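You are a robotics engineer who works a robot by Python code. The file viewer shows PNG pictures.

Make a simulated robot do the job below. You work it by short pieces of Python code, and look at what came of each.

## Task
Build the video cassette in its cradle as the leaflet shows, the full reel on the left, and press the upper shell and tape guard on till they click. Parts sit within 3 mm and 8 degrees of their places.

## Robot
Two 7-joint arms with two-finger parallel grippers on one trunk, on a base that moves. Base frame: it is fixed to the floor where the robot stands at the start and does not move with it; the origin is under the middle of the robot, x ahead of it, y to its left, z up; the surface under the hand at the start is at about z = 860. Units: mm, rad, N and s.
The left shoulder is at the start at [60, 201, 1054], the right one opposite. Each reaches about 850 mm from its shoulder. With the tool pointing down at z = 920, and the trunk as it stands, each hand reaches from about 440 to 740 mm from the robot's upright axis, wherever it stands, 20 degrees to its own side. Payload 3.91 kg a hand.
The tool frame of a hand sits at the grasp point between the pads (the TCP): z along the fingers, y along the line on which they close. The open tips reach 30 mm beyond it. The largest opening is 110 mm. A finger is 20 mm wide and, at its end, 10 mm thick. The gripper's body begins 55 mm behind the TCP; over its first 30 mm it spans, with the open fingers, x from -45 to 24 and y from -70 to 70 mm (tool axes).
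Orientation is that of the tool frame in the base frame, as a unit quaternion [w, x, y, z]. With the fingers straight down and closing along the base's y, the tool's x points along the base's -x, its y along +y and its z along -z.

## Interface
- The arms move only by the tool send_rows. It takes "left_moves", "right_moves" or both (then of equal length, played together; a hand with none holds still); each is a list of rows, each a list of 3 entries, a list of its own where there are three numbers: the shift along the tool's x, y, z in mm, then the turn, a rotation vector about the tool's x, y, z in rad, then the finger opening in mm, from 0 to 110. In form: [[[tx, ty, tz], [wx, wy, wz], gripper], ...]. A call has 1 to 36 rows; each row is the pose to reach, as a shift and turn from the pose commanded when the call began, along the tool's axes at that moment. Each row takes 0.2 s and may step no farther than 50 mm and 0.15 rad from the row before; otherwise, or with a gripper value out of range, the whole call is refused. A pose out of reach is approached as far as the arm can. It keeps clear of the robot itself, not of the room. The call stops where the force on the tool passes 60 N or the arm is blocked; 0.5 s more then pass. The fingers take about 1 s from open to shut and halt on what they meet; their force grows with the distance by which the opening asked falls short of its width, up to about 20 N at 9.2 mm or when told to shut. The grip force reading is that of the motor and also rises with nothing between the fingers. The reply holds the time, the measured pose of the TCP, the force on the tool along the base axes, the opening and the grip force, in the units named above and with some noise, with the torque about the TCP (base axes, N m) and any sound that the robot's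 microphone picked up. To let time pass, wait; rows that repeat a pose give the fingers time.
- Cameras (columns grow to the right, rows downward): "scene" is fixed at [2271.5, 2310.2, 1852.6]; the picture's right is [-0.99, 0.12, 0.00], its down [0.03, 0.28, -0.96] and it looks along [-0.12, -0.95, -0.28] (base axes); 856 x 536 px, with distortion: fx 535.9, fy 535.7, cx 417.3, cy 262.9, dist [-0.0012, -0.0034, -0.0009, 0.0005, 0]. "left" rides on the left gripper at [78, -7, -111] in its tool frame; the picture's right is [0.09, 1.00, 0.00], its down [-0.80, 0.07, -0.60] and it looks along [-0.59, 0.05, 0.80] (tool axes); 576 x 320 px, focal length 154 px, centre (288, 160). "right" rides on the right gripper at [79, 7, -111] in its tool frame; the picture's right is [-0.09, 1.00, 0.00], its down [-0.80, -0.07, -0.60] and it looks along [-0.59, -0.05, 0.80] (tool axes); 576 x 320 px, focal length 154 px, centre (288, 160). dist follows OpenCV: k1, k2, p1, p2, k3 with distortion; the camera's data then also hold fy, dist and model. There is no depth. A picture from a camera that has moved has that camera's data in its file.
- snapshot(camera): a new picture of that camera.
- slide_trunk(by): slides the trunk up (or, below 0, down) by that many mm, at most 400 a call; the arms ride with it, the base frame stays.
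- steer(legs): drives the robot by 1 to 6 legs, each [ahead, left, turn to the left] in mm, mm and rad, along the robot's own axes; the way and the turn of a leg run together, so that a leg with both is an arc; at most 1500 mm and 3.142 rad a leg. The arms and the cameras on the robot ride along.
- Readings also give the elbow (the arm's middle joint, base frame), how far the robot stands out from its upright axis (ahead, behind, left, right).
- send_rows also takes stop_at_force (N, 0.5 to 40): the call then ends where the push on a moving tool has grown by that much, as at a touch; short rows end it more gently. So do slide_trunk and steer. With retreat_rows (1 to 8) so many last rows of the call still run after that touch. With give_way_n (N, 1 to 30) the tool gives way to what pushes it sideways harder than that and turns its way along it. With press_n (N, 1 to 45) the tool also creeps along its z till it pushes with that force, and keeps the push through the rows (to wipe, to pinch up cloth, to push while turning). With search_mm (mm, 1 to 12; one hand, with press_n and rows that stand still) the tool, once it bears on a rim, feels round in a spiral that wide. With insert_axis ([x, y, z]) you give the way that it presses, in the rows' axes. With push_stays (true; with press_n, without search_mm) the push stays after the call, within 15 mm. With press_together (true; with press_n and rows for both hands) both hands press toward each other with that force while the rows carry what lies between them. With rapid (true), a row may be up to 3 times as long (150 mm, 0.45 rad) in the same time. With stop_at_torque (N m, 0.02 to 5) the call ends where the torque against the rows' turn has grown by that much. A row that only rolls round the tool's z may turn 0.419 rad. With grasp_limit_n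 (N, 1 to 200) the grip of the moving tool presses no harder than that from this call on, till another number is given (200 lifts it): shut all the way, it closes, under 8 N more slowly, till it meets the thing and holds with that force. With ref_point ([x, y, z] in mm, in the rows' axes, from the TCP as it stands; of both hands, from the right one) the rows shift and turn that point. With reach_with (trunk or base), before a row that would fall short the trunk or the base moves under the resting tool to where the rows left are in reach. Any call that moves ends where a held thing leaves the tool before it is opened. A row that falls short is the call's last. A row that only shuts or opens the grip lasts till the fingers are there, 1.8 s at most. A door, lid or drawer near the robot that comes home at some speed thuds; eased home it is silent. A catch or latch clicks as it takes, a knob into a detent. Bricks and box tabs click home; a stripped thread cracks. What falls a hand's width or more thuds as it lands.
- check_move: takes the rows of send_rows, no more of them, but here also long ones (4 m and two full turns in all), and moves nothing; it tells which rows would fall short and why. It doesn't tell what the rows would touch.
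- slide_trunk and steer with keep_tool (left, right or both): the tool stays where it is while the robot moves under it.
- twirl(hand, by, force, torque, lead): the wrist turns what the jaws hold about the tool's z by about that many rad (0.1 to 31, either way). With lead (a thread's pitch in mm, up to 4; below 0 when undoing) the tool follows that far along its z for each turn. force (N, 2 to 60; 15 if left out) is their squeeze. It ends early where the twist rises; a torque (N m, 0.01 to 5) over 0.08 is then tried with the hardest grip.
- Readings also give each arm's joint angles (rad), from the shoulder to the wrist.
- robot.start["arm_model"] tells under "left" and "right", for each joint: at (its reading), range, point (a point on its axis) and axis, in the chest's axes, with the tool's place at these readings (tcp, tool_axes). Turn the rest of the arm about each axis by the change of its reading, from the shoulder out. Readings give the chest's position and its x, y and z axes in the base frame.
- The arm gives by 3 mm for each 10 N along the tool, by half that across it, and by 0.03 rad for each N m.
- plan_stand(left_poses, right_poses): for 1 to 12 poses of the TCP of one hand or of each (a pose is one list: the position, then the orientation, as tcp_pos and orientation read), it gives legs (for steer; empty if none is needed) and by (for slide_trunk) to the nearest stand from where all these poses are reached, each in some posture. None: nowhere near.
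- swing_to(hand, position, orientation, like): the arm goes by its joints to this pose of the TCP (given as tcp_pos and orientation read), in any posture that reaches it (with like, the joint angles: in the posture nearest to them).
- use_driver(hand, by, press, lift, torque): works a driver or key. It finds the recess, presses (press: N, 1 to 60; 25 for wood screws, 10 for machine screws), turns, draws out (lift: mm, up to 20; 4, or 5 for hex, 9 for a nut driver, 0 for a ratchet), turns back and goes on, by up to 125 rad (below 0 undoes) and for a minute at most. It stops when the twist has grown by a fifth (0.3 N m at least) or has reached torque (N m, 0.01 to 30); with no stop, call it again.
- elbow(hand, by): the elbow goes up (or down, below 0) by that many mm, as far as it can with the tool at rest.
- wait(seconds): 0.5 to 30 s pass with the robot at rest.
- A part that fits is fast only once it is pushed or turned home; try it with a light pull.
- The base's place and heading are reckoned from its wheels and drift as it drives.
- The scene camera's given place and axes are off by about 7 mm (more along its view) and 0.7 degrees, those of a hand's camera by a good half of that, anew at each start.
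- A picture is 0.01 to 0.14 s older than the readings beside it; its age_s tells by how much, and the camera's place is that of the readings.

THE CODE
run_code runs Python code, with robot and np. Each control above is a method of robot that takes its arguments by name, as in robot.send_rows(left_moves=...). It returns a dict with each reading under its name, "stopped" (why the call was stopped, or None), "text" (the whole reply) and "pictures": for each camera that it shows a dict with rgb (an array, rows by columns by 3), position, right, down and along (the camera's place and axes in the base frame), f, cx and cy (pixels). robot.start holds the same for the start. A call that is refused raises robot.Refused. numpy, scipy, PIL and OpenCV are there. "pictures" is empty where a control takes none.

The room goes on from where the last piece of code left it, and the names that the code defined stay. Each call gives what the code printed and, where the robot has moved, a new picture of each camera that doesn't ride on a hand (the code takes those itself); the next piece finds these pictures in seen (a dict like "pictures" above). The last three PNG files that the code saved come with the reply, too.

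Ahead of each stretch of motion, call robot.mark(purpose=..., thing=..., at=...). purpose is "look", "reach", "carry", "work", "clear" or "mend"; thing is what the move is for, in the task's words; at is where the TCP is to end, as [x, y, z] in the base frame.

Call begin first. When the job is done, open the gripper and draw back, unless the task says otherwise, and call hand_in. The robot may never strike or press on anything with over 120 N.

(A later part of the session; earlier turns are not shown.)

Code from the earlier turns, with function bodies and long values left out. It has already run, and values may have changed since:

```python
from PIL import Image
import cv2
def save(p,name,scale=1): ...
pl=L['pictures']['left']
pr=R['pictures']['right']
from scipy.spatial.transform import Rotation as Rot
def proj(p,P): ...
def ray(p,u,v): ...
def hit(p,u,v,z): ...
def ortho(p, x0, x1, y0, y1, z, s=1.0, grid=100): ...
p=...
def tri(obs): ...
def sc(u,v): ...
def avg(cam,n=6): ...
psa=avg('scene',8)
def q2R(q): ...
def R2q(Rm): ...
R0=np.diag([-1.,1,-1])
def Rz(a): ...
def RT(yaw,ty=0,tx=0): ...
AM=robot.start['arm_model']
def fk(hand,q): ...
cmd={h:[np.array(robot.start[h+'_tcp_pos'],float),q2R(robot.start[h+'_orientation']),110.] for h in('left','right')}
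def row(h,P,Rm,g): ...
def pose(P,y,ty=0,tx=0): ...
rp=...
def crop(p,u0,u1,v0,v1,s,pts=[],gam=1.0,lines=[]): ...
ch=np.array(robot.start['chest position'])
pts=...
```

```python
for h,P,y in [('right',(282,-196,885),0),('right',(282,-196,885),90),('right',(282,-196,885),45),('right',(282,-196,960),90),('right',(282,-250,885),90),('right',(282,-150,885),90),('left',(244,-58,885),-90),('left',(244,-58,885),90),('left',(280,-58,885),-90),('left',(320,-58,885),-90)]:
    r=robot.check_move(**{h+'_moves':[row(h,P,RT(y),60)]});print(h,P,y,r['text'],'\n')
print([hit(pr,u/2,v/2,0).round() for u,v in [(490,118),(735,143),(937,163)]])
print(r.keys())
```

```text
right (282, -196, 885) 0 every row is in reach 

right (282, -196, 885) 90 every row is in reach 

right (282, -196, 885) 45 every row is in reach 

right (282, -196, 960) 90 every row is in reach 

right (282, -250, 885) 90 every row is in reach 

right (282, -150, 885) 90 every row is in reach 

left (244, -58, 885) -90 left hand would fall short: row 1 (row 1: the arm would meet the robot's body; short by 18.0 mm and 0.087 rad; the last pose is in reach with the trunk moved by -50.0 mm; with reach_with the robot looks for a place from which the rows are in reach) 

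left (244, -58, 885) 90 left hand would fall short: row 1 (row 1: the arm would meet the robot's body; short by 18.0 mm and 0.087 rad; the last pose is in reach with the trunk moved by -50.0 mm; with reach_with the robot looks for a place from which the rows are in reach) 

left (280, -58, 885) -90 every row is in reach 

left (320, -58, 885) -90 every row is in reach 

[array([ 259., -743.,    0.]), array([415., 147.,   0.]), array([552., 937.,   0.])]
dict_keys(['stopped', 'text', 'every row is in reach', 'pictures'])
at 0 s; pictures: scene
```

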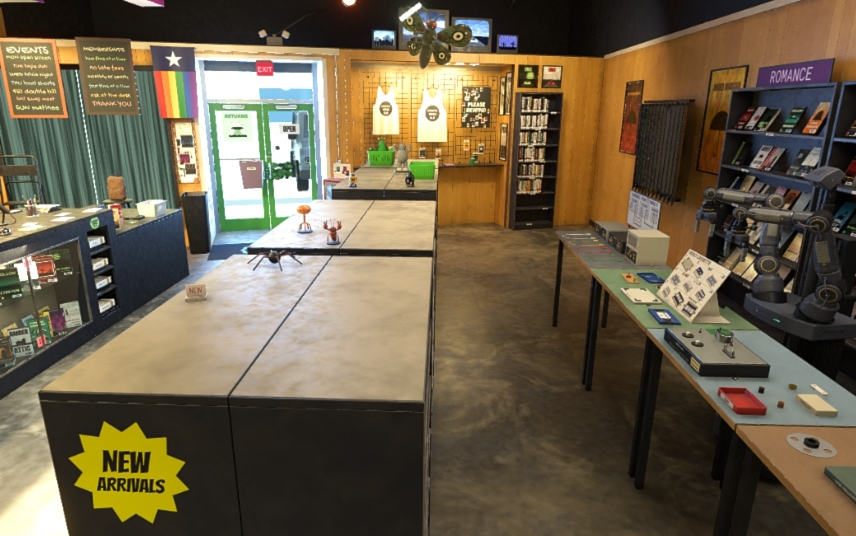

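```python
from scipy.spatial.transform import Slerp
from scipy.ndimage import gaussian_filter1d
TH=-9.7
nA=Rz(TH)[:,0];tB=Rz(TH)[:,1]
def W(a,b,z): return nA*(a+332)+tB*b+np.array([0,0,z])
def T(P): P=np.asarray(P,float);return np.stack([P@nA-332,P@tB,P[...,2]],-1)
def path(h,wps,step=40,astep=0.13,blend=15,n=None,start=None):
    # wps: (P,R,g); returns list of absolute poses on a smoothed, eased path
    s0=start or cmd[h]
    Ps=[np.array(s0[0],float)];Rs=[s0[1]];Gs=[s0[2]]
    for P,Rm,g in wps:
        Ps.append(Ps[-1] if P is None else np.array(P,float));Rs.append(Rs[-1] if Rm is None else Rm);Gs.append(Gs[-1] if g is None else g)
    d=[max(np.linalg.norm(Ps[i+1]-Ps[i])/step,Rot.from_matrix(Rs[i].T@Rs[i+1]).magnitude()/astep,1e-3) for i in range(len(Ps)-1)]
    s=np.r_[0,np.cumsum(d)];N=600;ss=np.linspace(0,s[-1],N)
    PP=np.stack([np.interp(ss,s,np.array(Ps)[:,k]) for k in range(3)],1)
    if blend>0 and len(wps)>1:
        sg=min(blend/step/s[-1]*N,N/8)
        E=np.r_[2*PP[0]-PP[:0:-1],PP,2*PP[-1]-PP[-2::-1]]
        PP=gaussian_filter1d(E,sg,axis=0)[N-1:2*N-1]
    sl=Slerp(s,Rot.from_matrix(Rs))
    if n is None: n=max(1,int(np.ceil(s[-1]+(1.0 if s[-1]>1 else 0))))
    w=np.ones(n)
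    if n>=3: w[0]=w[-1]=0.5
    tt=np.minimum(np.cumsum(w)/w.sum()*s[-1],s[-1])
    return [(np.array([np.interp(t,ss,PP[:,k]) for k in range(3)]),sl(t).as_matrix(),float(np.interp(t,s,Gs))) for t in tt]
last=robot.start
def show(r,h):
    Rm=q2R(r[h+'_orientation']);e=Rot.from_matrix(Rm@R0.T).as_euler('zyx',degrees=True)
    print(h,'t',r['t'],'stop',r['stopped'],'| T',T(r[h+'_tcp_pos']).round(1),'yawT %.1f'%(e[0]-TH),e[1:].round(1),'F',r[h+'_contact_force'],'Tq',r[h+'_wrist_torque'],'w',r[h+'_gripper_width'],'gf',r[h+'_gripper_force'])
    for k in r:
        if k not in robot.start: print('   ',k,r[k])
def sync(h,r):
    cmd[h][0]=np.array(r[h+'_tcp_pos'],float);cmd[h][1]=q2R(r[h+'_orientation'])
def send(h,poses,**kw):
    global last
    for i in range(0,len(poses),36):
        ch_=poses[i:i+36]
        r=robot.send_rows(**{h+'_moves':[row(h,*p) for p in ch_]},**kw);last=r
        cmd[h]=[ch_[-1][0].copy(),ch_[-1][1].copy(),ch_[-1][2]]
        if r['stopped'] or 'press_n' in kw or 'give_way_n' in kw:
            sync(h,r)
            if r['stopped']: break
    show(r,h);return r
def check(h,poses):
    k=max(1,int(np.ceil(len(poses)/36)));pp=poses[::-1][::k][::-1]
    r=robot.check_move(**{h+'_moves':[row(h,*p) for p in pp]})
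    ok='every row is in reach' in r['text']
    if not ok: print(r['text'])
    return ok
def go(h,wps,purpose=None,thing=None,step=40,astep=0.13,blend=15,n=None,**kw):
    ps_=path(h,wps,step,astep,blend,n)
    if not check(h,ps_): raise RuntimeError('out of reach')
    if purpose: robot.mark(purpose=purpose,thing=thing,at=[float(x) for x in ps_[-1][0]])
    return send(h,ps_,**kw)
r=go('left',[((350,230,1230),None,None)],'clear','leaflet')
print(r['text']); print(r['pictures'].keys())
pl1=avg('left',4)
robot.mark(purpose='reach',thing='cradle',at=[302.,-676.,1208.])
r=robot.steer(legs=[[106,-190,-0.169]]);last=r
print(r['text'])
for h in('left','right'): sync(h,r);show(r,h)
pl2=avg('left',4);pr2=avg('right',4)
save(pl1,'l1.png',2);save(pl2,'l.png',2);save(pr2,'r.png',2)
```

```text
left t 2.6 stop None | T [ -25.5  285.3 1230. ] yawT 9.7 [0.  0.1] F [-0.1, 0.1, 0.1] Tq [0.02, 0.0, -0.03] w 110.1 gf 0.2
    left joints allow a turn about the tool's z of [3.316, -2.618]
t: 2.6
left_tcp_pos: [350.2, 229.6, 1230.0]
left_orientation: [0.0, 0.0, 1.0, 0.001]
left_contact_force: [-0.1, 0.1, 0.1]
left_wrist_torque: [0.02, 0.0, -0.03]
left_gripper_width: 110.1
left_gripper_force: 0.2
left_joint angles: [-0.527, -0.012, -0.18, 1.487, -0.339, 1.778, 0.295]
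left_elbow: [53.9, 319.0, 1369.7]
right_tcp_pos: [289.2, -434.4, 1207.2]
right_orientation: [0.0, 0.0, 1.0, 0.0]
right_contact_force: [0.8, -0.3, 0.6]
right_wrist_torque: [0.04, 0.0, 0.06]
right_gripper_width: 109.9
right_gripper_force: 0.1
right_joint angles: [0.546, -0.161, 0.117, 1.459, -0.3, 1.686, -0.489]
right_elbow: [13.1, -291.9, 1374.8]
left joints allow a turn about the tool's z of: [3.316, -2.618]
trunk travel left (down, up): [-498.0, 92.0]
robot x, y, heading: [1.3, 1.1, 0.004]
stands out: [396.0, 287.0, 391.0, 505.0]
chest position: [1.5, -0.6, 1054.0]
chest axes: [[1.0, 0.0, -0.0008], [0.0, 1.0, 0.0003], [0.0008, -0.0003, 1.0]]
dict_keys([])
t: 4.7
left_tcp_pos: [472.9, -32.4, 1229.8]
left_orientation: [-0.001, 0.088, 0.996, 0.0]
left_contact_force: [-0.7, -0.4, 0.1]
left_wrist_torque: [0.03, 0.02, -0.01]
left_gripper_width: 110.1
left_gripper_force: 0.1
left_joint angles: [-0.527, -0.014, -0.178, 1.487, -0.339, 1.78, 0.297]
left_elbow: [202.5, 107.2, 1373.7]
right_tcp_pos: [295.7, -676.5, 1207.1]
right_orientation: [-0.001, 0.088, 0.996, 0.001]
right_contact_force: [0.6, 0.4, 0.3]
right_wrist_torque: [-0.01, 0.01, 0.02]
right_gripper_width: 109.9
right_gripper_force: 0.0
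right_joint angles: [0.546, -0.159, 0.117, 1.459, -0.3, 1.686, -0.489]
right_elbow: [51.4, -484.4, 1376.4]
trunk travel left (down, up): [-498.0, 92.0]
robot x, y, heading: [89.8, -197.4, -0.174]
stands out: [396.0, 287.0, 391.0, 505.0]
chest position: [89.0, -198.4, 1052.2]
chest axes: [[0.9844, -0.1758, -0.001], [0.1758, 0.9844, 0.0005], [0.0009, -0.0007, 1.0]]
left t 4.7 stop None | T [ 139.6   47.7 1229.8] yawT -0.4 [0.1 0. ] F [-0.7, -0.4, 0.1] Tq [0.03, 0.02, -0.01] w 110.1 gf 0.1
right t 4.7 stop None | T [  73.5 -617.  1207.1] yawT -0.4 [0.1 0.1] F [0.6, 0.4, 0.3] Tq [-0.01, 0.01, 0.02] w 109.9 gf 0.0
at 5 s; pictures: scene, l1.png, l.png, r.png
```

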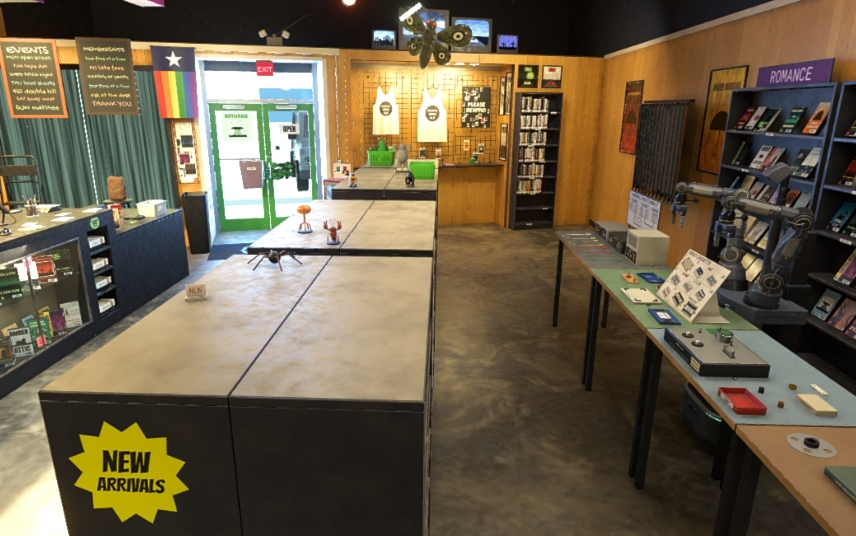

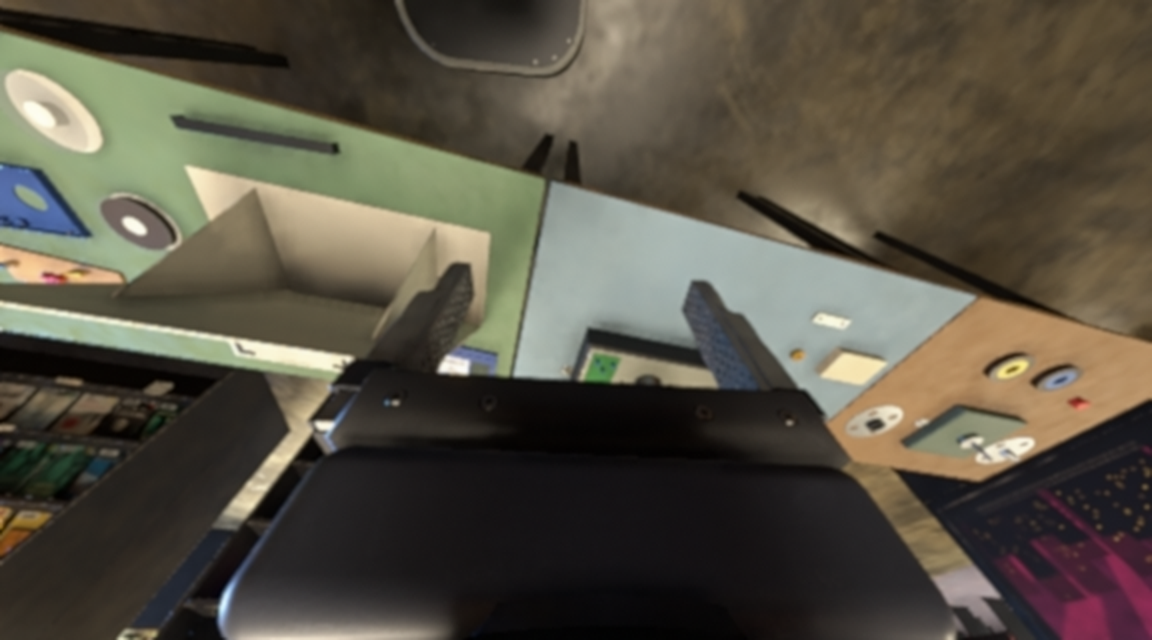

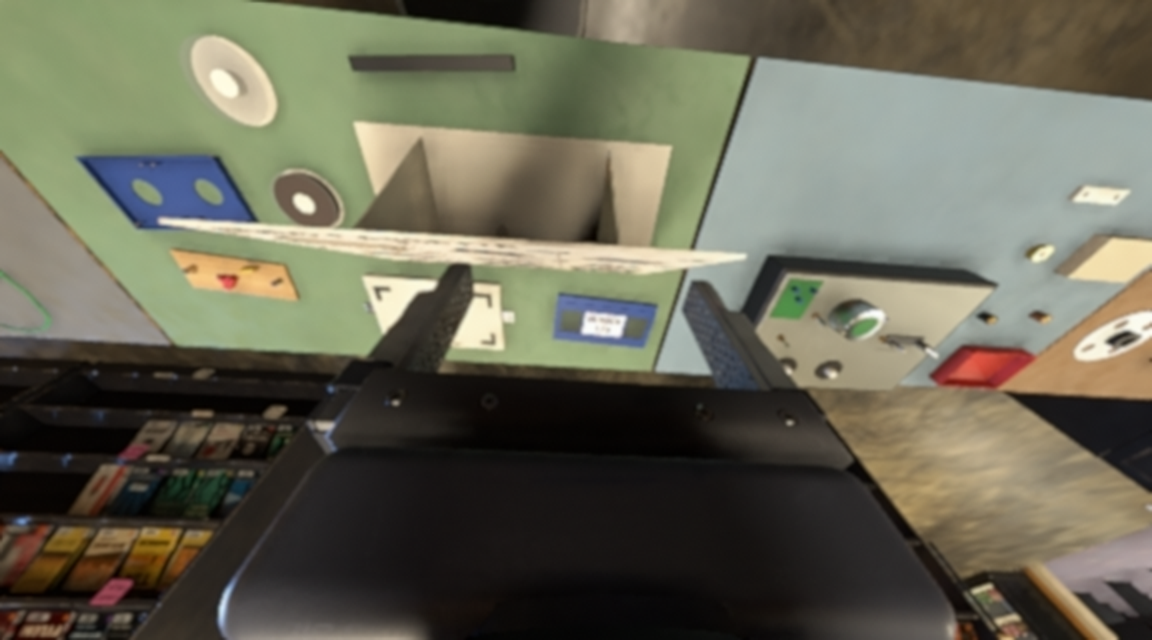

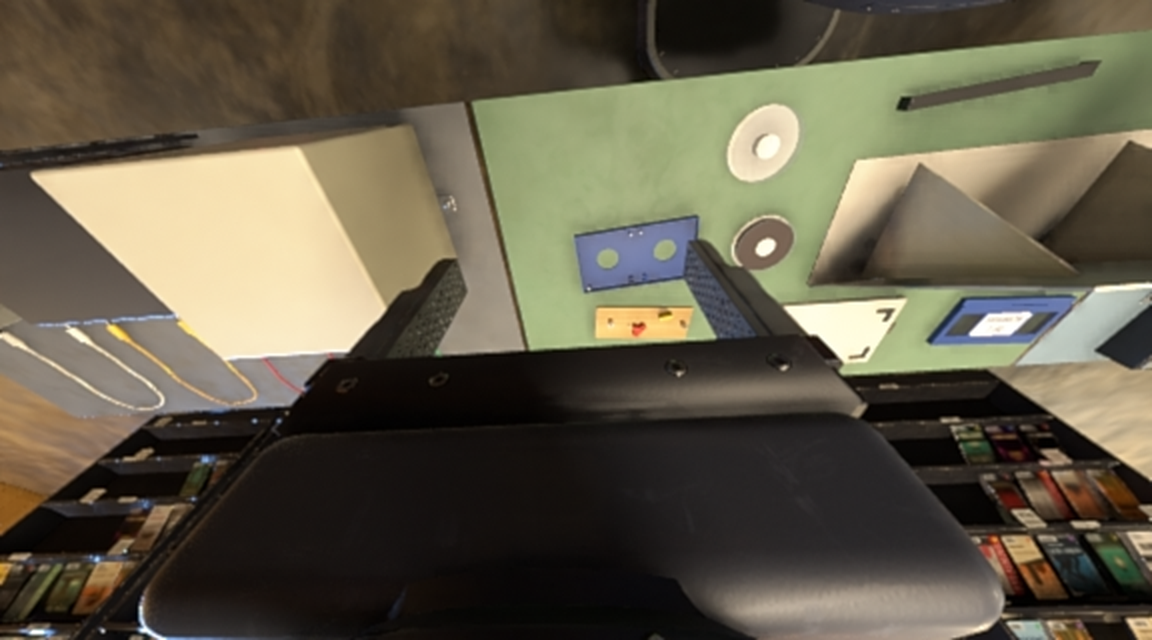

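```python
for nm,obs in [('TL',[(pl,84,166.5),(pl2,79,110)]),('TR',[(pr,560,198.5),(pl2,373,128.5)]),('footR',[(pr2,429,80),(pl2,177,61)]),('cradleC',[(pr2,453.5,149),(pl2,250,142.5)]),('hub',[(pr2,382.5,123),(pl2,152,101.5)])]:
    X,e=tri(obs);print(nm,T(X).round(1),e)
print('BL',T(hit(pr2,404,142,857)),'BR',T(hit(pl2,323,137,857)))
TL=np.array([166,-245,1112.]);TR=np.array([156,180,1112.]);BL=np.array([305,-240,858.]);BR=TR+BL-TL
maskR=np.ones((320,576),np.uint8)
cv2.fillPoly(maskR,[np.int32(np.array([[135,640],[138,590],[275,420],[310,365],[350,355],[400,290],[450,255],[468,290],[440,352],[718,338],[683,275],[692,236],[750,265],[810,333],[868,405],[870,420],[1005,570],[1005,640]])/2)],0)
maskR[[0,-1],:]=0;maskR[:,[0,-1]]=0
sd=cv2.distanceTransform(maskR,cv2.DIST_L2,3)-cv2.distanceTransform(1-maskR,cv2.DIST_L2,3)
def camT(p,r,h):
    Rm=q2R(r[h+'_orientation']);return Rm.T@(p['position']-np.array(r[h+'_tcp_pos'])),Rm.T@np.stack([p['right'],p['down'],p['along']],1)
cR=camT(pr2,last,'right');print(cR)
def mkcam(P,Rm,c=cR):
    A=Rm@c[1];return dict(position=P+Rm@c[0],right=A[:,0],down=A[:,1],along=A[:,2],f=154.5,cx=288.,cy=160.)
def RW(yaw,ty=0,tx=0): return RT(yaw+TH,ty,tx)
ex=(TR-TL)/np.linalg.norm(TR-TL);ey=(BL-TL)/np.linalg.norm(BL-TL);nl=np.cross(ey,ex);print(nl)
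G=np.array([TL+(TR-TL)*i+(BL-TL)*j for i in(.03,.17,.33,.5,.67,.83,.97) for j in(.12,.25,.4,.55,.7,.85,.97)])
def Wv(X): X=np.asarray(X,float);return (X[...,0:1]+332)*nA+X[...,1:2]*tB+X[...,2:3]*np.array([0,0,1.])
GW=Wv(G);GX=Wv(G+ex);GY=Wv(G+ey)
handpts=np.array([[x,y,z] for x,y,z in [(10,65,30),(-10,65,30),(10,-65,30),(-10,-65,30),(-45,70,-55),(-45,-70,-55),(24,70,-55),(24,-70,-55),(100,20,-111),(100,-20,-111),(0,0,-205)]],float)
shR=np.array(last['chest position'])+np.array(last['chest axes']).T@np.array([58.9,-200.4,0.5]);print('shoulder',T(shR))
def ev(x,verbose=False):
    P=W(*x[:3]);Rm=RW(*x[3:]);c=mkcam(P,Rm)
    uv=np.nan_to_num(proj(c,GW),nan=-500);J=np.nan_to_num(np.stack([proj(c,GX)-uv,proj(c,GY)-uv],-1))
    uc=np.clip(uv,[0,0],[575,319]);s=sd[uc[:,1].astype(int),uc[:,0].astype(int)]-np.linalg.norm(uv-uc,axis=1)
    sv=np.clip(np.linalg.svd(J,compute_uv=False)[:,1],.01,3)
    H=T(P+handpts@Rm.T);cl=((H-TL)@nl).min();wr=np.linalg.norm(P+Rm@handpts[-1]-shR)
    cost=np.mean(1/sv)+0.01*np.mean(np.clip(3-s,0,200))*5+0.05*max(0,50-cl)+0.05*max(0,wr-615)+0.05*max(0,1150-H[-1,2])+.05*max(0,920-H[:,2].min())
    if verbose: print(sv.reshape(7,7).T.round(2),(s>0).reshape(7,7).T.astype(int),cl,wr,H[-1],sep='\n')
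    return cost
from scipy.optimize import differential_evolution
res=differential_evolution(ev,[(200,480),(-350,50),(930,1250),(40,180),(-45,45),(-45,45)],seed=0,maxiter=120,tol=1e-3)
print(res.x.round(),res.fun);ev(res.x,True)
```

```text
TL [ 152.6 -235.6 1130.2] [array([-1.9,  0.4]), array([ 1.7, -0.1])]
TR [ 153.8  186.4 1111.3] [array([-0.6,  0.5]), array([ 0.4, -0.8])]
footR [ 109.3 -244.2  862.2] [array([-0.8,  2. ]), array([-0.3, -2.2])]
cradleC [338.3 -68.7 868.1] [array([-0.1,  0.9]), array([ 0.1, -0.8])]
hub [ 216.1 -342.4  875.2] [array([-0.3,  1.8]), array([-0.1, -1.9])]
BL [ 296.76134443 -240.78474393  857.        ] BR [305.5792323  184.83943502 857.        ]
(array([  77.57712456,    6.13176116, -110.12107542]), array([[-8.91491073e-02, -8.00289929e-01, -5.93037626e-01],
       [ 9.95962556e-01, -7.17004199e-02, -5.29824396e-02],
       [-1.84223445e-04, -5.95368063e-01,  8.03420964e-01]]))
[0.87686134 0.02063203 0.48026333]
shoulder [-153.43483697 -381.39502219 1052.5409    ]
[ 261. -177. 1111.  180.  -25.  -11.] 1.4634919353396643
[[0.7  0.7  0.71 0.71 0.71 0.72 0.72]
 [0.7  0.7  0.71 0.71 0.71 0.72 0.72]
 [0.7  0.7  0.71 0.71 0.71 0.72 0.72]
 [0.7  0.7  0.71 0.71 0.71 0.72 0.72]
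 [0.7  0.7  0.71 0.71 0.71 0.72 0.72]
 [0.7  0.7  0.71 0.71 0.71 0.72 0.72]
 [0.7  0.7  0.71 0.71 0.71 0.72 0.72]]
[[1 1 0 0 1 1 1]
 [1 1 1 1 1 1 1]
 [1 1 1 1 1 1 1]
 [1 1 1 1 1 1 1]
 [1 1 1 1 1 1 1]
 [1 1 1 1 1 1 1]
 [0 0 1 1 1 1 1]]
50.10838144855397
605.6332164995164
[ 348.50433046 -143.078035   1293.48421022]
at 5 s; pictures: none, as the robot has not moved
```

```python
TL=np.array([160,-240,1112.]);TR=np.array([156,184,1112.]);BL=np.array([300,-240,858.]);BR=TR+BL-TL
pics=[]
def snap(h='right',n=4,name=None,s=2):
    p=avg(h,n);p['tcp']=np.array(last[h+'_tcp_pos']);p['R']=q2R(last[h+'_orientation']);p['hand']=h;p['w']=last[h+'_gripper_width'];p['cmd']=[np.copy(c) for c in cmd[h]]
    pics.append(p);print('pic',len(pics)-1)
    if name: save(p,name,s)
    return p
def leaf(p,s=3.5,i0=-.03,i1=1.03,j0=-.03,j1=1.05):
    I=np.linspace(i0,i1,int(424*s*(i1-i0)));J=np.linspace(j0,j1,int(290*s*(j1-j0)))
    P=Wv(TL+I[None,:,None]*(TR-TL)+J[:,None,None]*(BL-TL))
    uv=np.nan_to_num(proj(p,P),nan=-100).astype(np.float32)-.5
    return cv2.remap(p['rgb'],uv[...,0],uv[...,1],cv2.INTER_LANCZOS4)
r=go('right',[(W(300,-400,1190),RW(95,-8,-3),110),(W(268,-175,1115),RW(176,-25,-11),110)],'look','leaflet',blend=60)
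print(r['right_joint angles'],T(r['right_elbow']))
p=snap(n=8,name='r.png');Image.fromarray(leaf(p)).save('leaf.png')
```

```text
right hand would fall short: row 23, 24, 25 (row 23: joint 6 at its end (1 is at the shoulder); short by 13.0 mm and 0.087 rad; the last pose is in reach with the trunk moved by 50.0 mm; with reach_with the robot looks for a place from which the rows are in reach)
Traceback (most recent call last):
  File "code10", line 14, in <module>
    r=go('right',[(W(300,-400,1190),RW(95,-8,-3),110),(W(268,-175,1115),RW(176,-25,-11),110)],'look','leaflet',blend=60)
  File "code8", line 53, in go
    if not check(h,ps_): raise RuntimeError('out of reach')
                         ^^^^^^^^^^^^^^^^^^^^^^^^^^^^^^^^^^
RuntimeError: out of reach
at 5 s; pictures: scene
```

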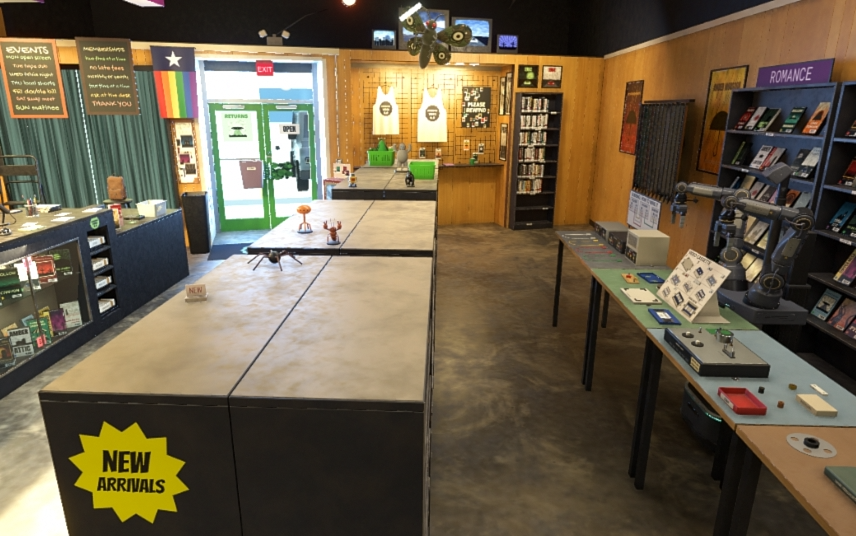

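```python
ex=(TR-TL)/np.linalg.norm(TR-TL);ey=(BL-TL)/np.linalg.norm(BL-TL);nl=np.cross(ey,ex)
def elbow_up(sh,wr):
    d=wr-sh;L=np.linalg.norm(d);u=d/L;a=(338**2-312**2+L*L)/(2*L);hh=np.sqrt(max(338**2-a*a,0))
    v=np.array([0,0,1.])-u*u[2];v/=np.linalg.norm(v);return sh+a*u+hh*v
def mkev(I,J,dz=0):
    G=np.array([TL+(TR-TL)*i+(BL-TL)*j for i in I for j in J]);GW=Wv(G);GX=Wv(G+ex);GY=Wv(G+ey);sh=shR+[0,0,dz]
    def ev(x,verbose=False):
        P=W(*x[:3]);Rm=RW(*x[3:]);c=mkcam(P,Rm)
        uv=np.nan_to_num(proj(c,GW),nan=-500);Jm=np.nan_to_num(np.stack([proj(c,GX)-uv,proj(c,GY)-uv],-1))
        uc=np.clip(uv,[0,0],[575,319]);s=sd[uc[:,1].astype(int),uc[:,0].astype(int)]-np.linalg.norm(uv-uc,axis=1)
        sv=np.clip(np.linalg.svd(Jm,compute_uv=False)[:,1],.01,3)
        HW=P+handpts@Rm.T;H=T(HW);cl=((H-TL)@nl).min();wr=np.linalg.norm(HW[-1]-sh)
        f=HW[-1]-elbow_up(sh,HW[-1]);q6=np.arccos(np.clip(f@Rm[:,2]/np.linalg.norm(f),-1,1))
        cost=np.mean(1/sv)+0.05*np.mean(np.clip(3-s,0,200))+0.05*max(0,40-cl)+0.05*max(0,wr-615)+0.05*max(0,1130-H[-1,2])+.05*max(0,920-H[:,2].min())+10*max(0,q6-1.9)
        if verbose: print(sv.reshape(len(I),-1).T.round(2)*(s>0).reshape(len(I),-1).T,(cl,wr,H[-1],q6),sep='\n')
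        return cost
    return ev
for I,J in [((.03,.17,.33,.5,.67,.83,.97),(.12,.4,.7,.97)),((.05,.33,.64),(.15,.4,.7,.95)),((.4,.67,.97),(.15,.4,.7,.95)),((.05,.2,.35),(.4,.55,.7))]:
    ev=mkev(I,J)
    res=differential_evolution(ev,[(200,480),(-350,50),(930,1250),(40,180),(-45,45),(-45,45)],seed=1,maxiter=100,tol=1e-3)
    print(res.x.round(),res.fun);ev(res.x,True)
```

```text
[ 247. -196. 1104.  180.  -23.   -6.] 1.4963321495301463
[[0.75 0.74 0.   0.   0.72 0.72 0.71]
 [0.73 0.73 0.72 0.72 0.71 0.7  0.7 ]
 [0.71 0.71 0.7  0.7  0.69 0.69 0.68]
 [0.   0.   0.69 0.68 0.68 0.67 0.67]]
(np.float64(40.028569305850745), np.float64(574.4487937641436), array([ 326.81444421, -176.02054966, 1291.65043686]), np.float64(1.8999789978366954))
[ 261.  -17. 1099.  179.  -25.   25.] 1.4075136469753262
[[0.95 0.   0.62]
 [0.98 0.81 0.63]
 [1.   0.8  0.63]
 [1.   0.79 0.62]]
(np.float64(40.3249479439965), np.float64(613.5698210231619), array([ 346.13028029,  -97.10518098, 1267.20786317]), np.float64(1.7462973559464905))
[ 243. -208. 1111.  180.  -23.   -5.] 1.5029028222767515
[[0.   0.71 0.69]
 [0.71 0.7  0.68]
 [0.7  0.68 0.67]
 [0.68 0.67 0.66]]
(np.float64(40.18386786460151), np.float64(569.4041490235404), array([ 323.41951523, -191.12966071, 1298.77270935]), np.float64(1.8999970078972255))
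[ 380. -162. 1029.   84.   28.   20.] 0.9452134245167988
[[1.81 1.77 1.48]
 [1.14 1.19 0.98]
 [0.77 0.86 0.68]]
(np.float64(84.09923595744905), np.float64(598.9967423976085), array([ 329.45994183,  -58.6022872 , 1198.87811414]), np.float64(1.5031462954811996))
at 5 s; pictures: none, as the robot has not moved
```

```python
r=go('right',[(W(270,-400,1190),RW(95,-8,-2),110),(W(254,-192,1103),RW(178,-22,-6),110)],'look','leaflet',blend=60)
print(r['right_joint angles'],T(r['right_elbow']))
p=snap(n=8,name='r.png');Image.fromarray(leaf(p)).save('leaf.png')
```

```text
right t 10.7 stop None | T [ 253.6 -191.6 1103.4] yawT 177.2 [22.8 -1.1] F [-0.1, -0.8, 0.5] Tq [0.0, 0.02, 0.01] w 109.9 gf 0.0
    right joints allow a turn about the tool's z of [5.934, -0.698]
[-0.216, 0.932, 0.719, 0.965, -0.572, 1.991, -2.229] [ 114.72179683 -395.48620233 1265.4       ]
pic 0
at 11 s; pictures: scene, r.png, leaf.png
```

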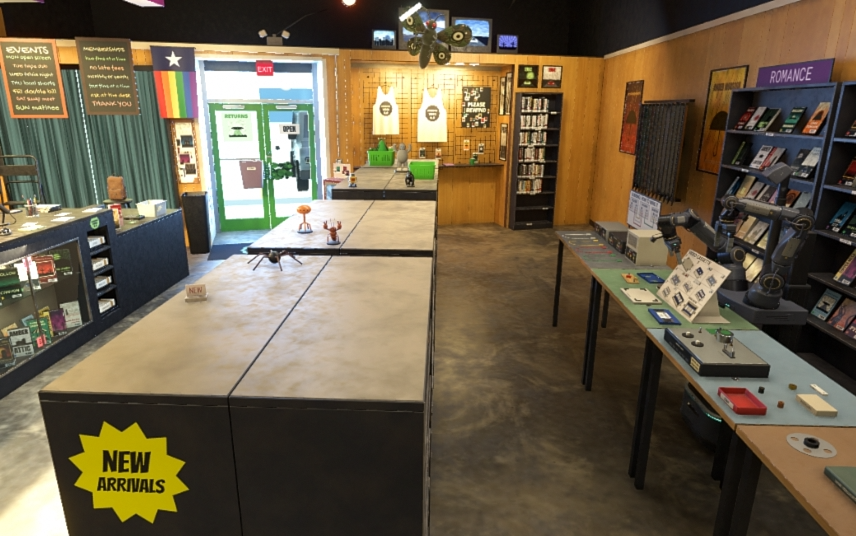

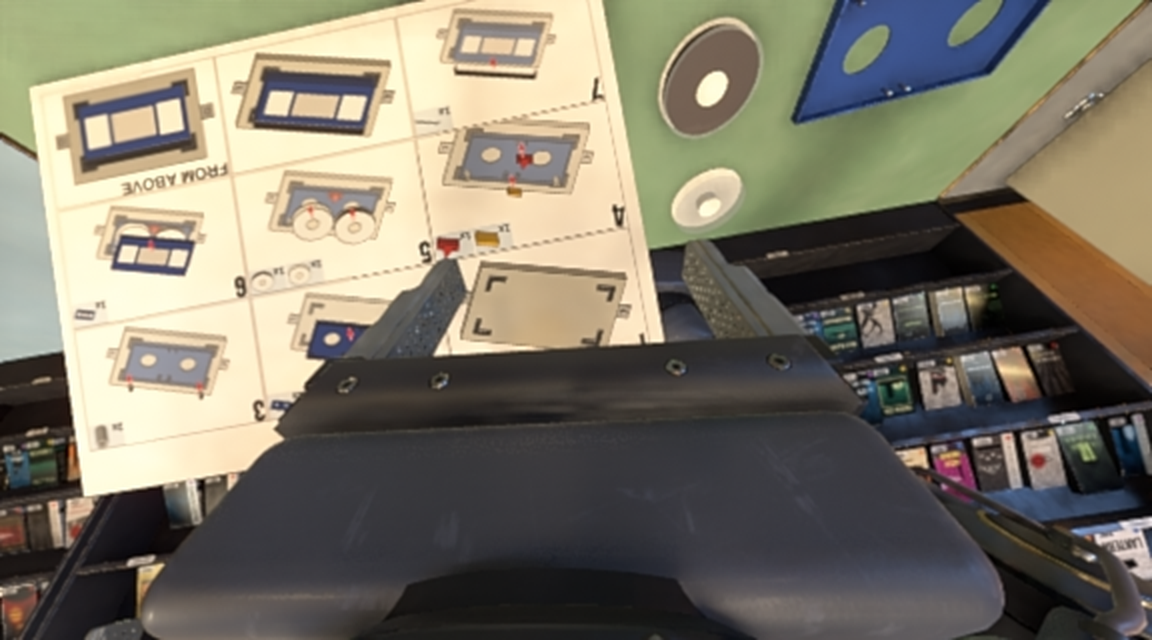

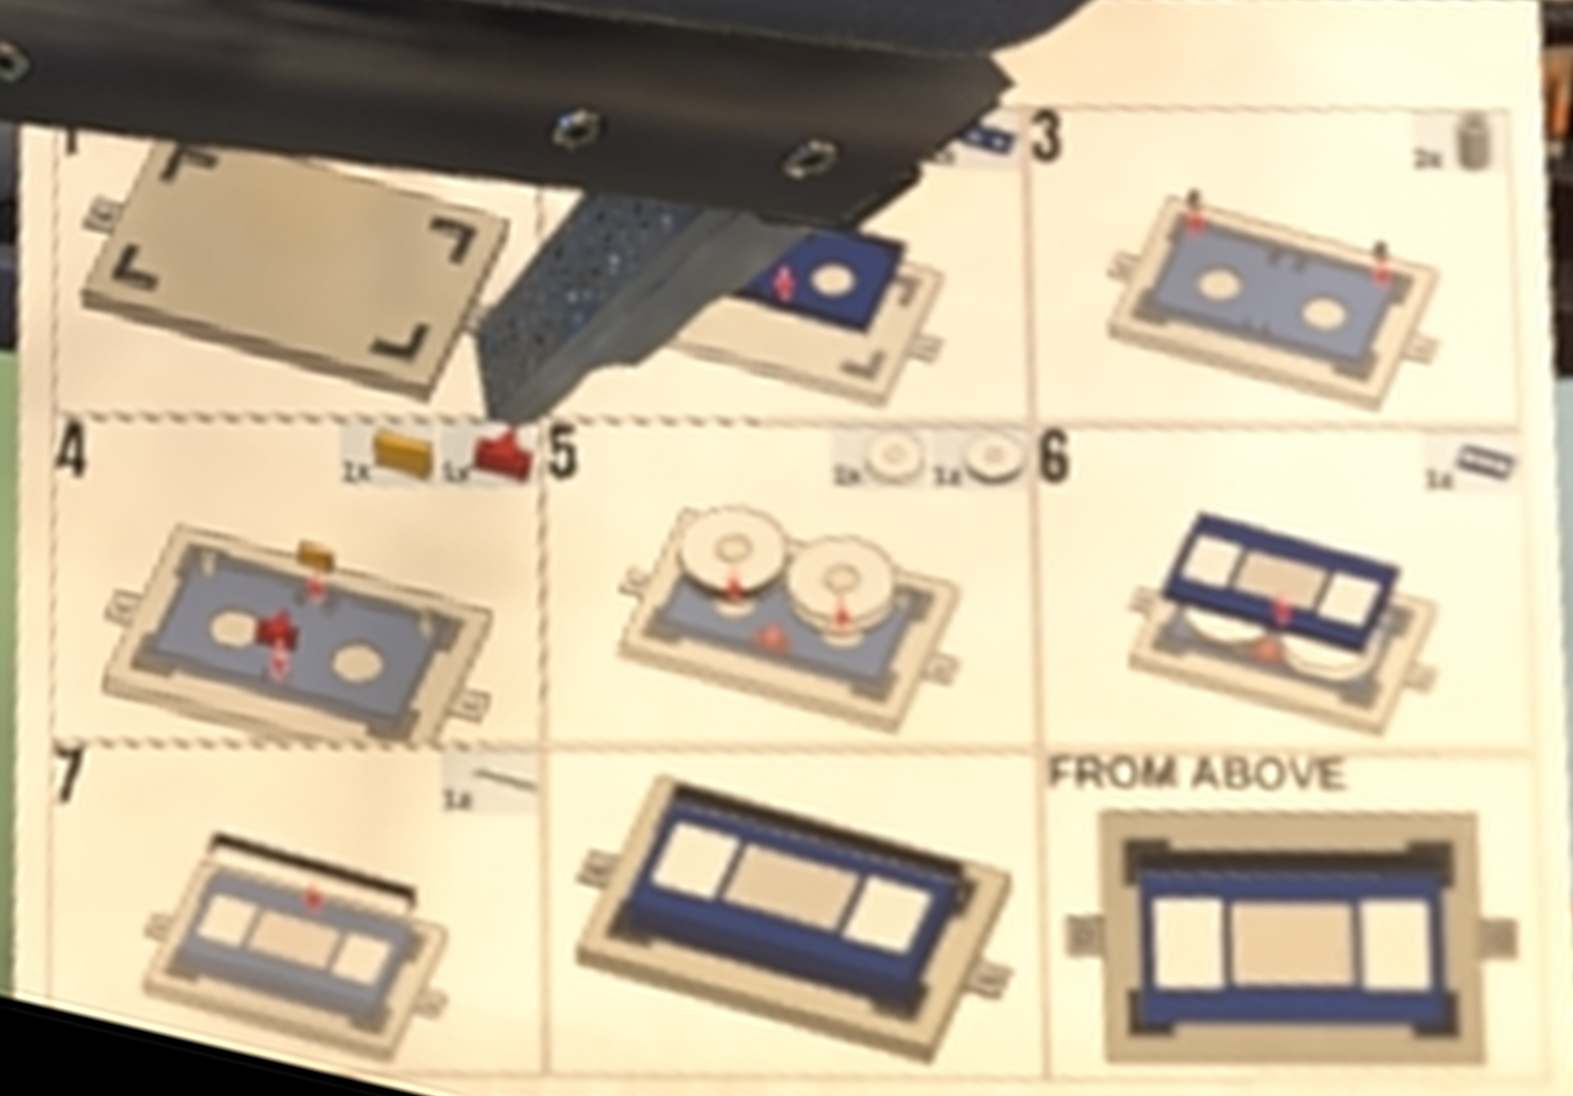

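```python
p0=avg('right',16)
def sharp(p,a=0.8,s=1.0):
    q=dict(p);f=p['rgb'].astype(np.float32);q['rgb']=np.clip(f+a*(f-cv2.GaussianBlur(f,(0,0),s)),0,255).astype(np.uint8);return q
def gam(a,g): return (255*(a/255.)**g).astype(np.uint8)
Image.fromarray(np.vstack([gam(leaf(p0,5.5,0,.68,.39,.73),1.4),gam(leaf(p0,5.5,0,.68,.70,1.04),.9)])).save('a.png')
Image.fromarray(gam(leaf(p0,5.0,.66,1.03,.09,1.04),.9)).save('b.png')
def orthoT(p,a0,a1,b0,b1,z,s=3.0,grid=0,g=1.0):
    # as seen from the bench's front: down = +a, right = +b
    H=int((a1-a0)*s);Wd=int((b1-b0)*s)
    A=a0+(np.arange(H)+.5)/s;B=b0+(np.arange(Wd)+.5)/s
    P=Wv(np.stack(np.broadcast_arrays(A[:,None],B[None,:],z),-1))
    uv=np.nan_to_num(proj(p,P),nan=-100).astype(np.float32)-.5
    im=np.ascontiguousarray(gam(cv2.remap(p['rgb'],uv[...,0],uv[...,1],cv2.INTER_CUBIC),g))
    if grid:
        for x in range(int(np.ceil(a0/grid)*grid),int(a1),grid):
            r=int((x-a0)*s);cv2.line(im,(0,r),(8,r),(255,0,0),1);cv2.putText(im,str(x),(10,r+4),0,0.4,(255,0,0),1)
            for y in range(int(np.ceil(b0/grid)*grid),int(b1),grid): cv2.circle(im,(int((y-b0)*s),r),1,(255,0,255),-1)
        for y in range(int(np.ceil(b0/grid)*grid),int(b1),grid):
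            c=int((y-b0)*s);cv2.line(im,(c,0),(c,8),(255,0,0),1);cv2.putText(im,str(y),(c-15,20),0,0.4,(255,0,0),1)
    return im
Image.fromarray(np.vstack([orthoT(p0,150,300,-660,-280,860,3.5,20,.7),orthoT(pr2,150,410,-660,-280,860,3.5,20,.8)])).save('c.png')
```

```text
at 11 s; pictures: a.png, b.png, c.png
```

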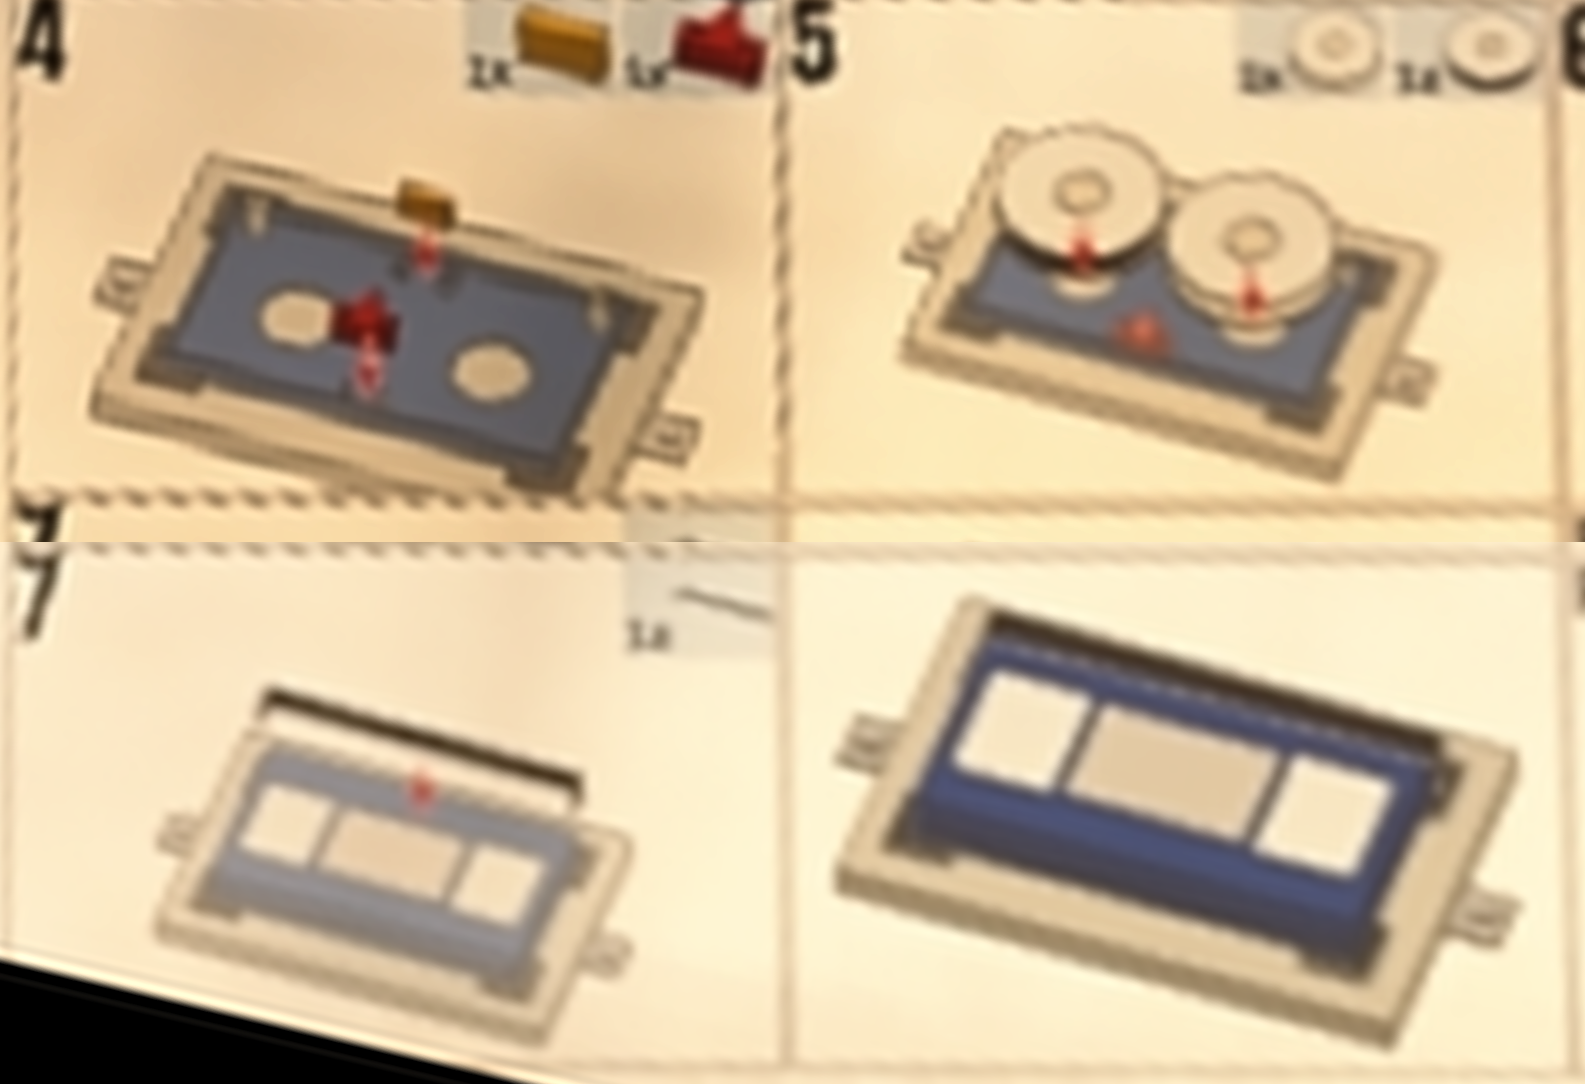

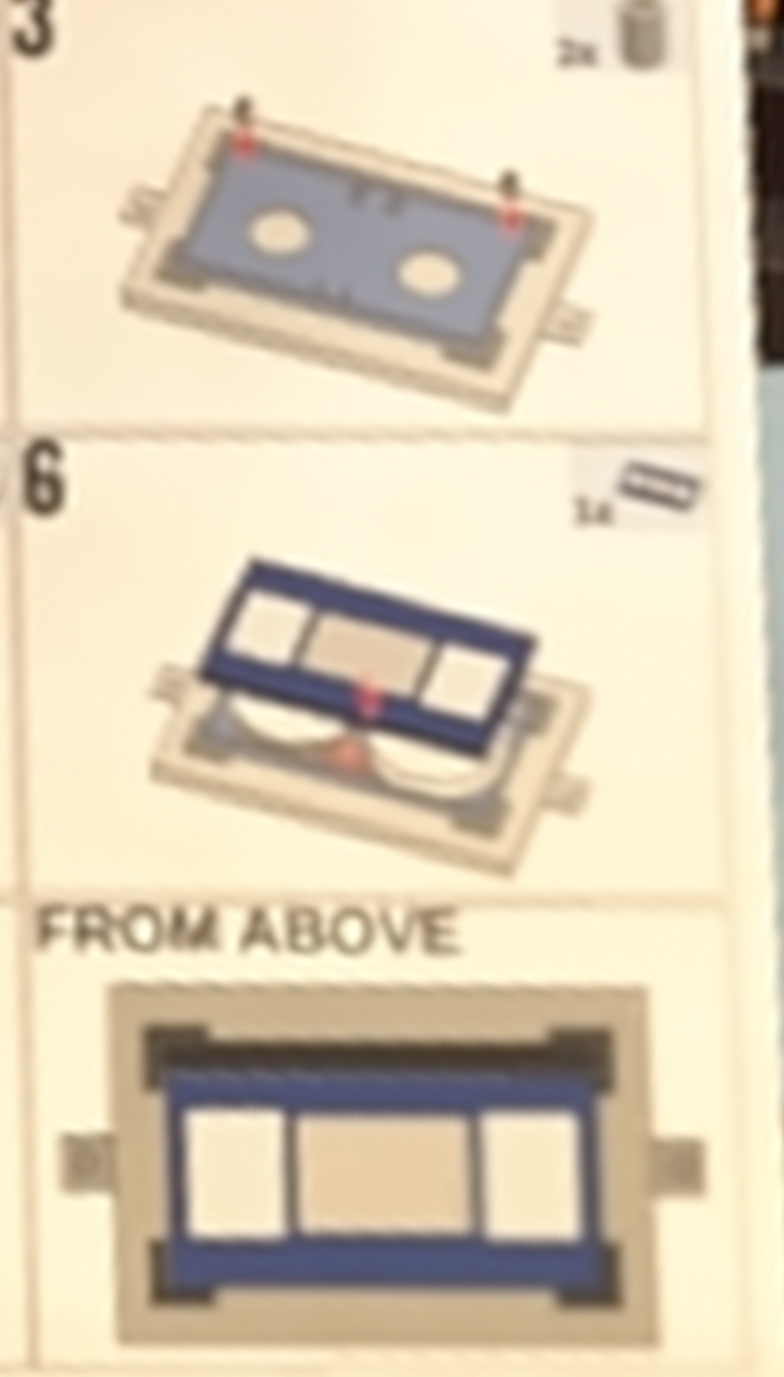

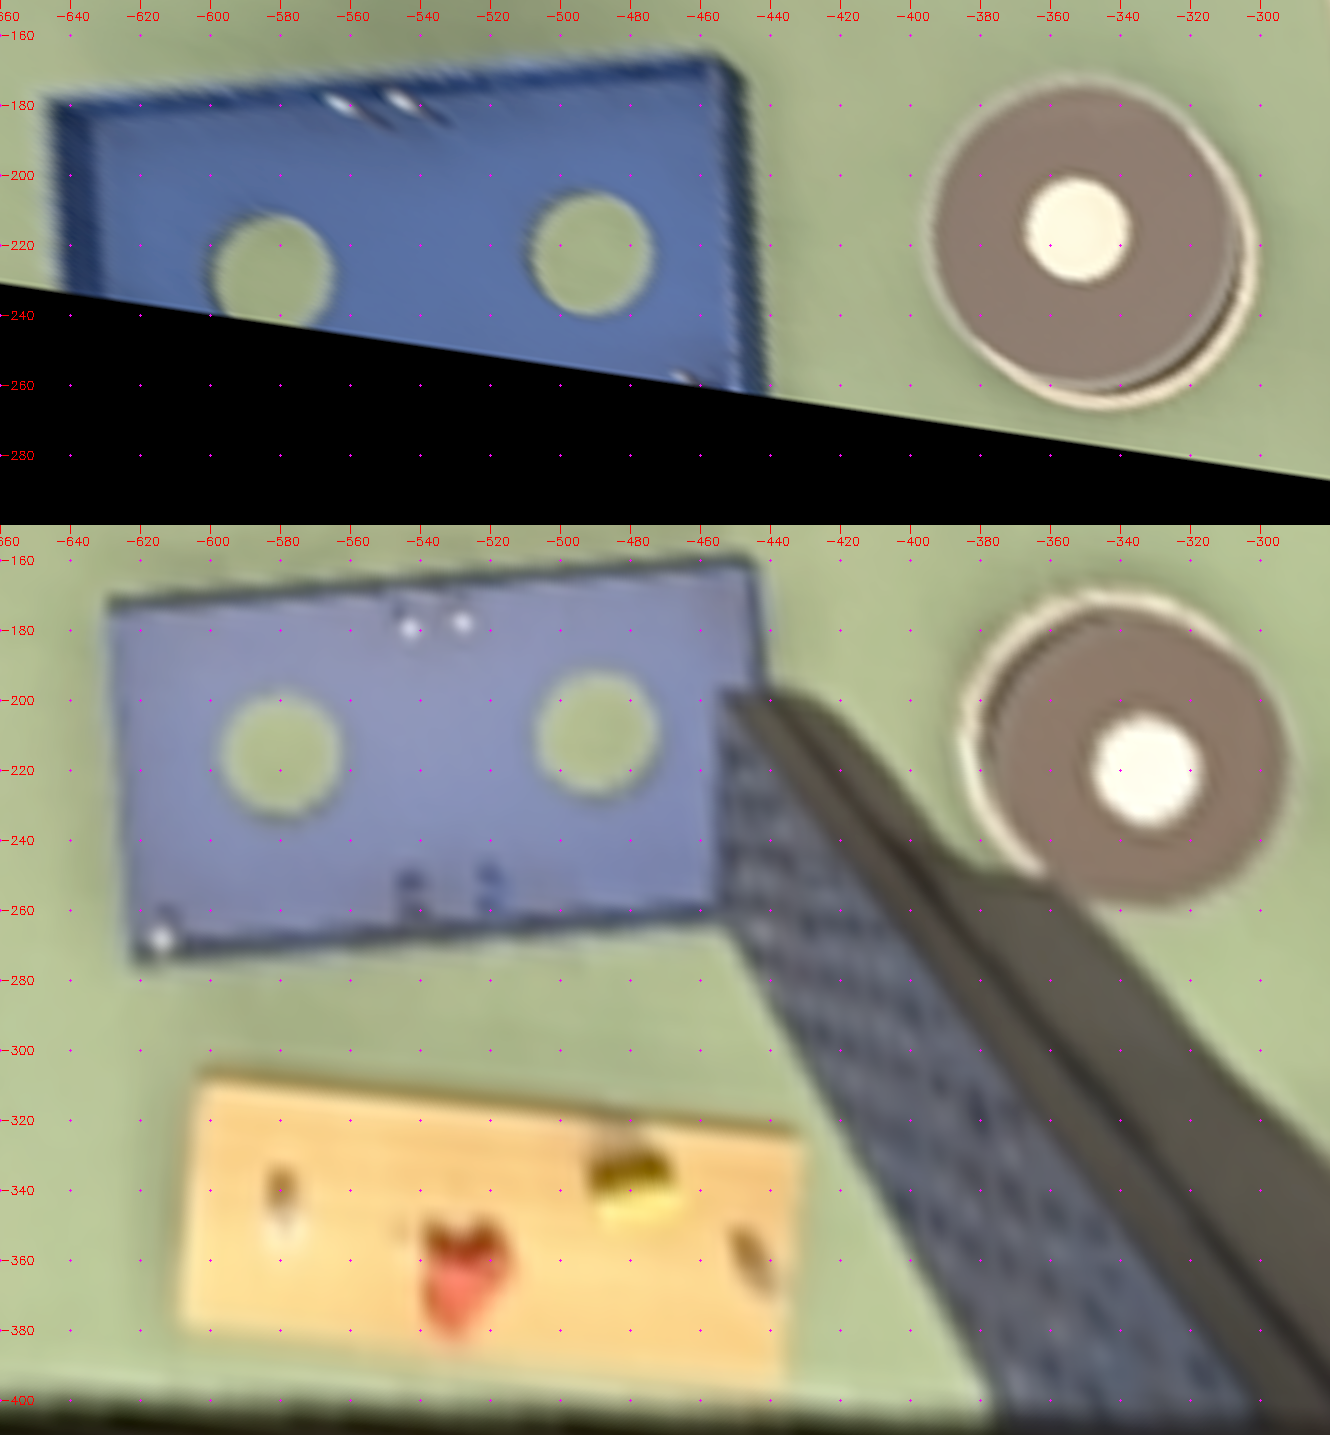

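```python
def vis(P,Rm,pts):
    c=mkcam(P,Rm);uv=np.nan_to_num(proj(c,Wv(pts)),nan=-500);uc=np.clip(uv,[0,0],[575,319])
    return (sd[uc[:,1].astype(int),uc[:,0].astype(int)]-np.linalg.norm(uv-uc,axis=1)).round()
print([robot.snapshot(camera='right')['pictures']['right']['position'] for i in range(3)])
crn=[(355,-290,872),(355,-100,872),(460,-290,872),(460,-100,872)]
for P,y in [((340,-230,1060),150),((330,-220,1060),160),((340,-240,1040),140),((340,-260,1040),130)]: print(P,y,vis(W(*P),RW(y),crn))
```

```text
[array([ 656.9, -311.1, 1178.1]), array([ 656.9, -311.1, 1178.1]), array([ 656.9, -311.1, 1178.1])]
(340, -230, 1060) 150 [62.  6. -6. 56.]
(330, -220, 1060) 160 [ 61.  15. -23.  52.]
(340, -240, 1040) 140 [63.  1.  4. 37.]
(340, -260, 1040) 130 [69. 11. 30. 14.]
at 11 s; pictures: none, as the robot has not moved
```

```python
r=go('right',[(W(340,-260,1040),RW(130),110)],'reach','lower shell')
print(r['right_joint angles'],T(r['right_elbow']))
p1=snap(n=8,name='a.png')
r=go('right',[(W(290,-440,1010),RW(108),110)],'reach','lower shell')
print(r['right_joint angles'],T(r['right_elbow']))
p2=snap(n=8,name='b.png')
r=go('right',[(W(220,-535,960),RW(94),110)],'reach','lower shell')
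print(r['right_joint angles'],T(r['right_elbow']))
p3=snap(n=8,name='c.png')
```

```text
right t 12.8 stop None | T [ 341.8 -261.2 1041.7] yawT 130.1 [0.1 0.1] F [-0.4, -0.5, -0.3] Tq [-0.04, -0.02, 0.01] w 109.9 gf 0.0
    right joints allow a turn about the tool's z of [5.585, -1.571]
[-0.079, 0.803, 0.52, 1.173, -0.677, 1.461, -1.637] [  91.75205793 -446.28257124 1279.4       ]
pic 1
right t 15.2 stop None | T [ 290.1 -439.4 1010.5] yawT 108.1 [-0.2  0. ] F [-0.1, 0.3, 0.2] Tq [0.0, 0.02, 0.01] w 109.9 gf 0.1
    right joints allow a turn about the tool's z of [5.76, -1.571]
[0.307, 0.517, 0.457, 1.513, -0.6, 1.253, -1.573] [   5.48062171 -530.92853566 1313.2       ]
pic 2
right t 16.7 stop None | T [ 220.1 -534.5  958.3] yawT 94.0 [-0.1 -0.1] F [0.0, -0.4, 0.1] Tq [0.01, -0.01, -0.02] w 109.9 gf 0.1
    right joints allow a turn about the tool's z of [5.934, -1.571]
[0.548, 0.377, 0.354, 1.752, -0.559, 1.023, -1.578] [ -47.39443315 -549.807322   1327.7       ]
pic 3
at 17 s; pictures: scene, a.png, b.png, c.png
```

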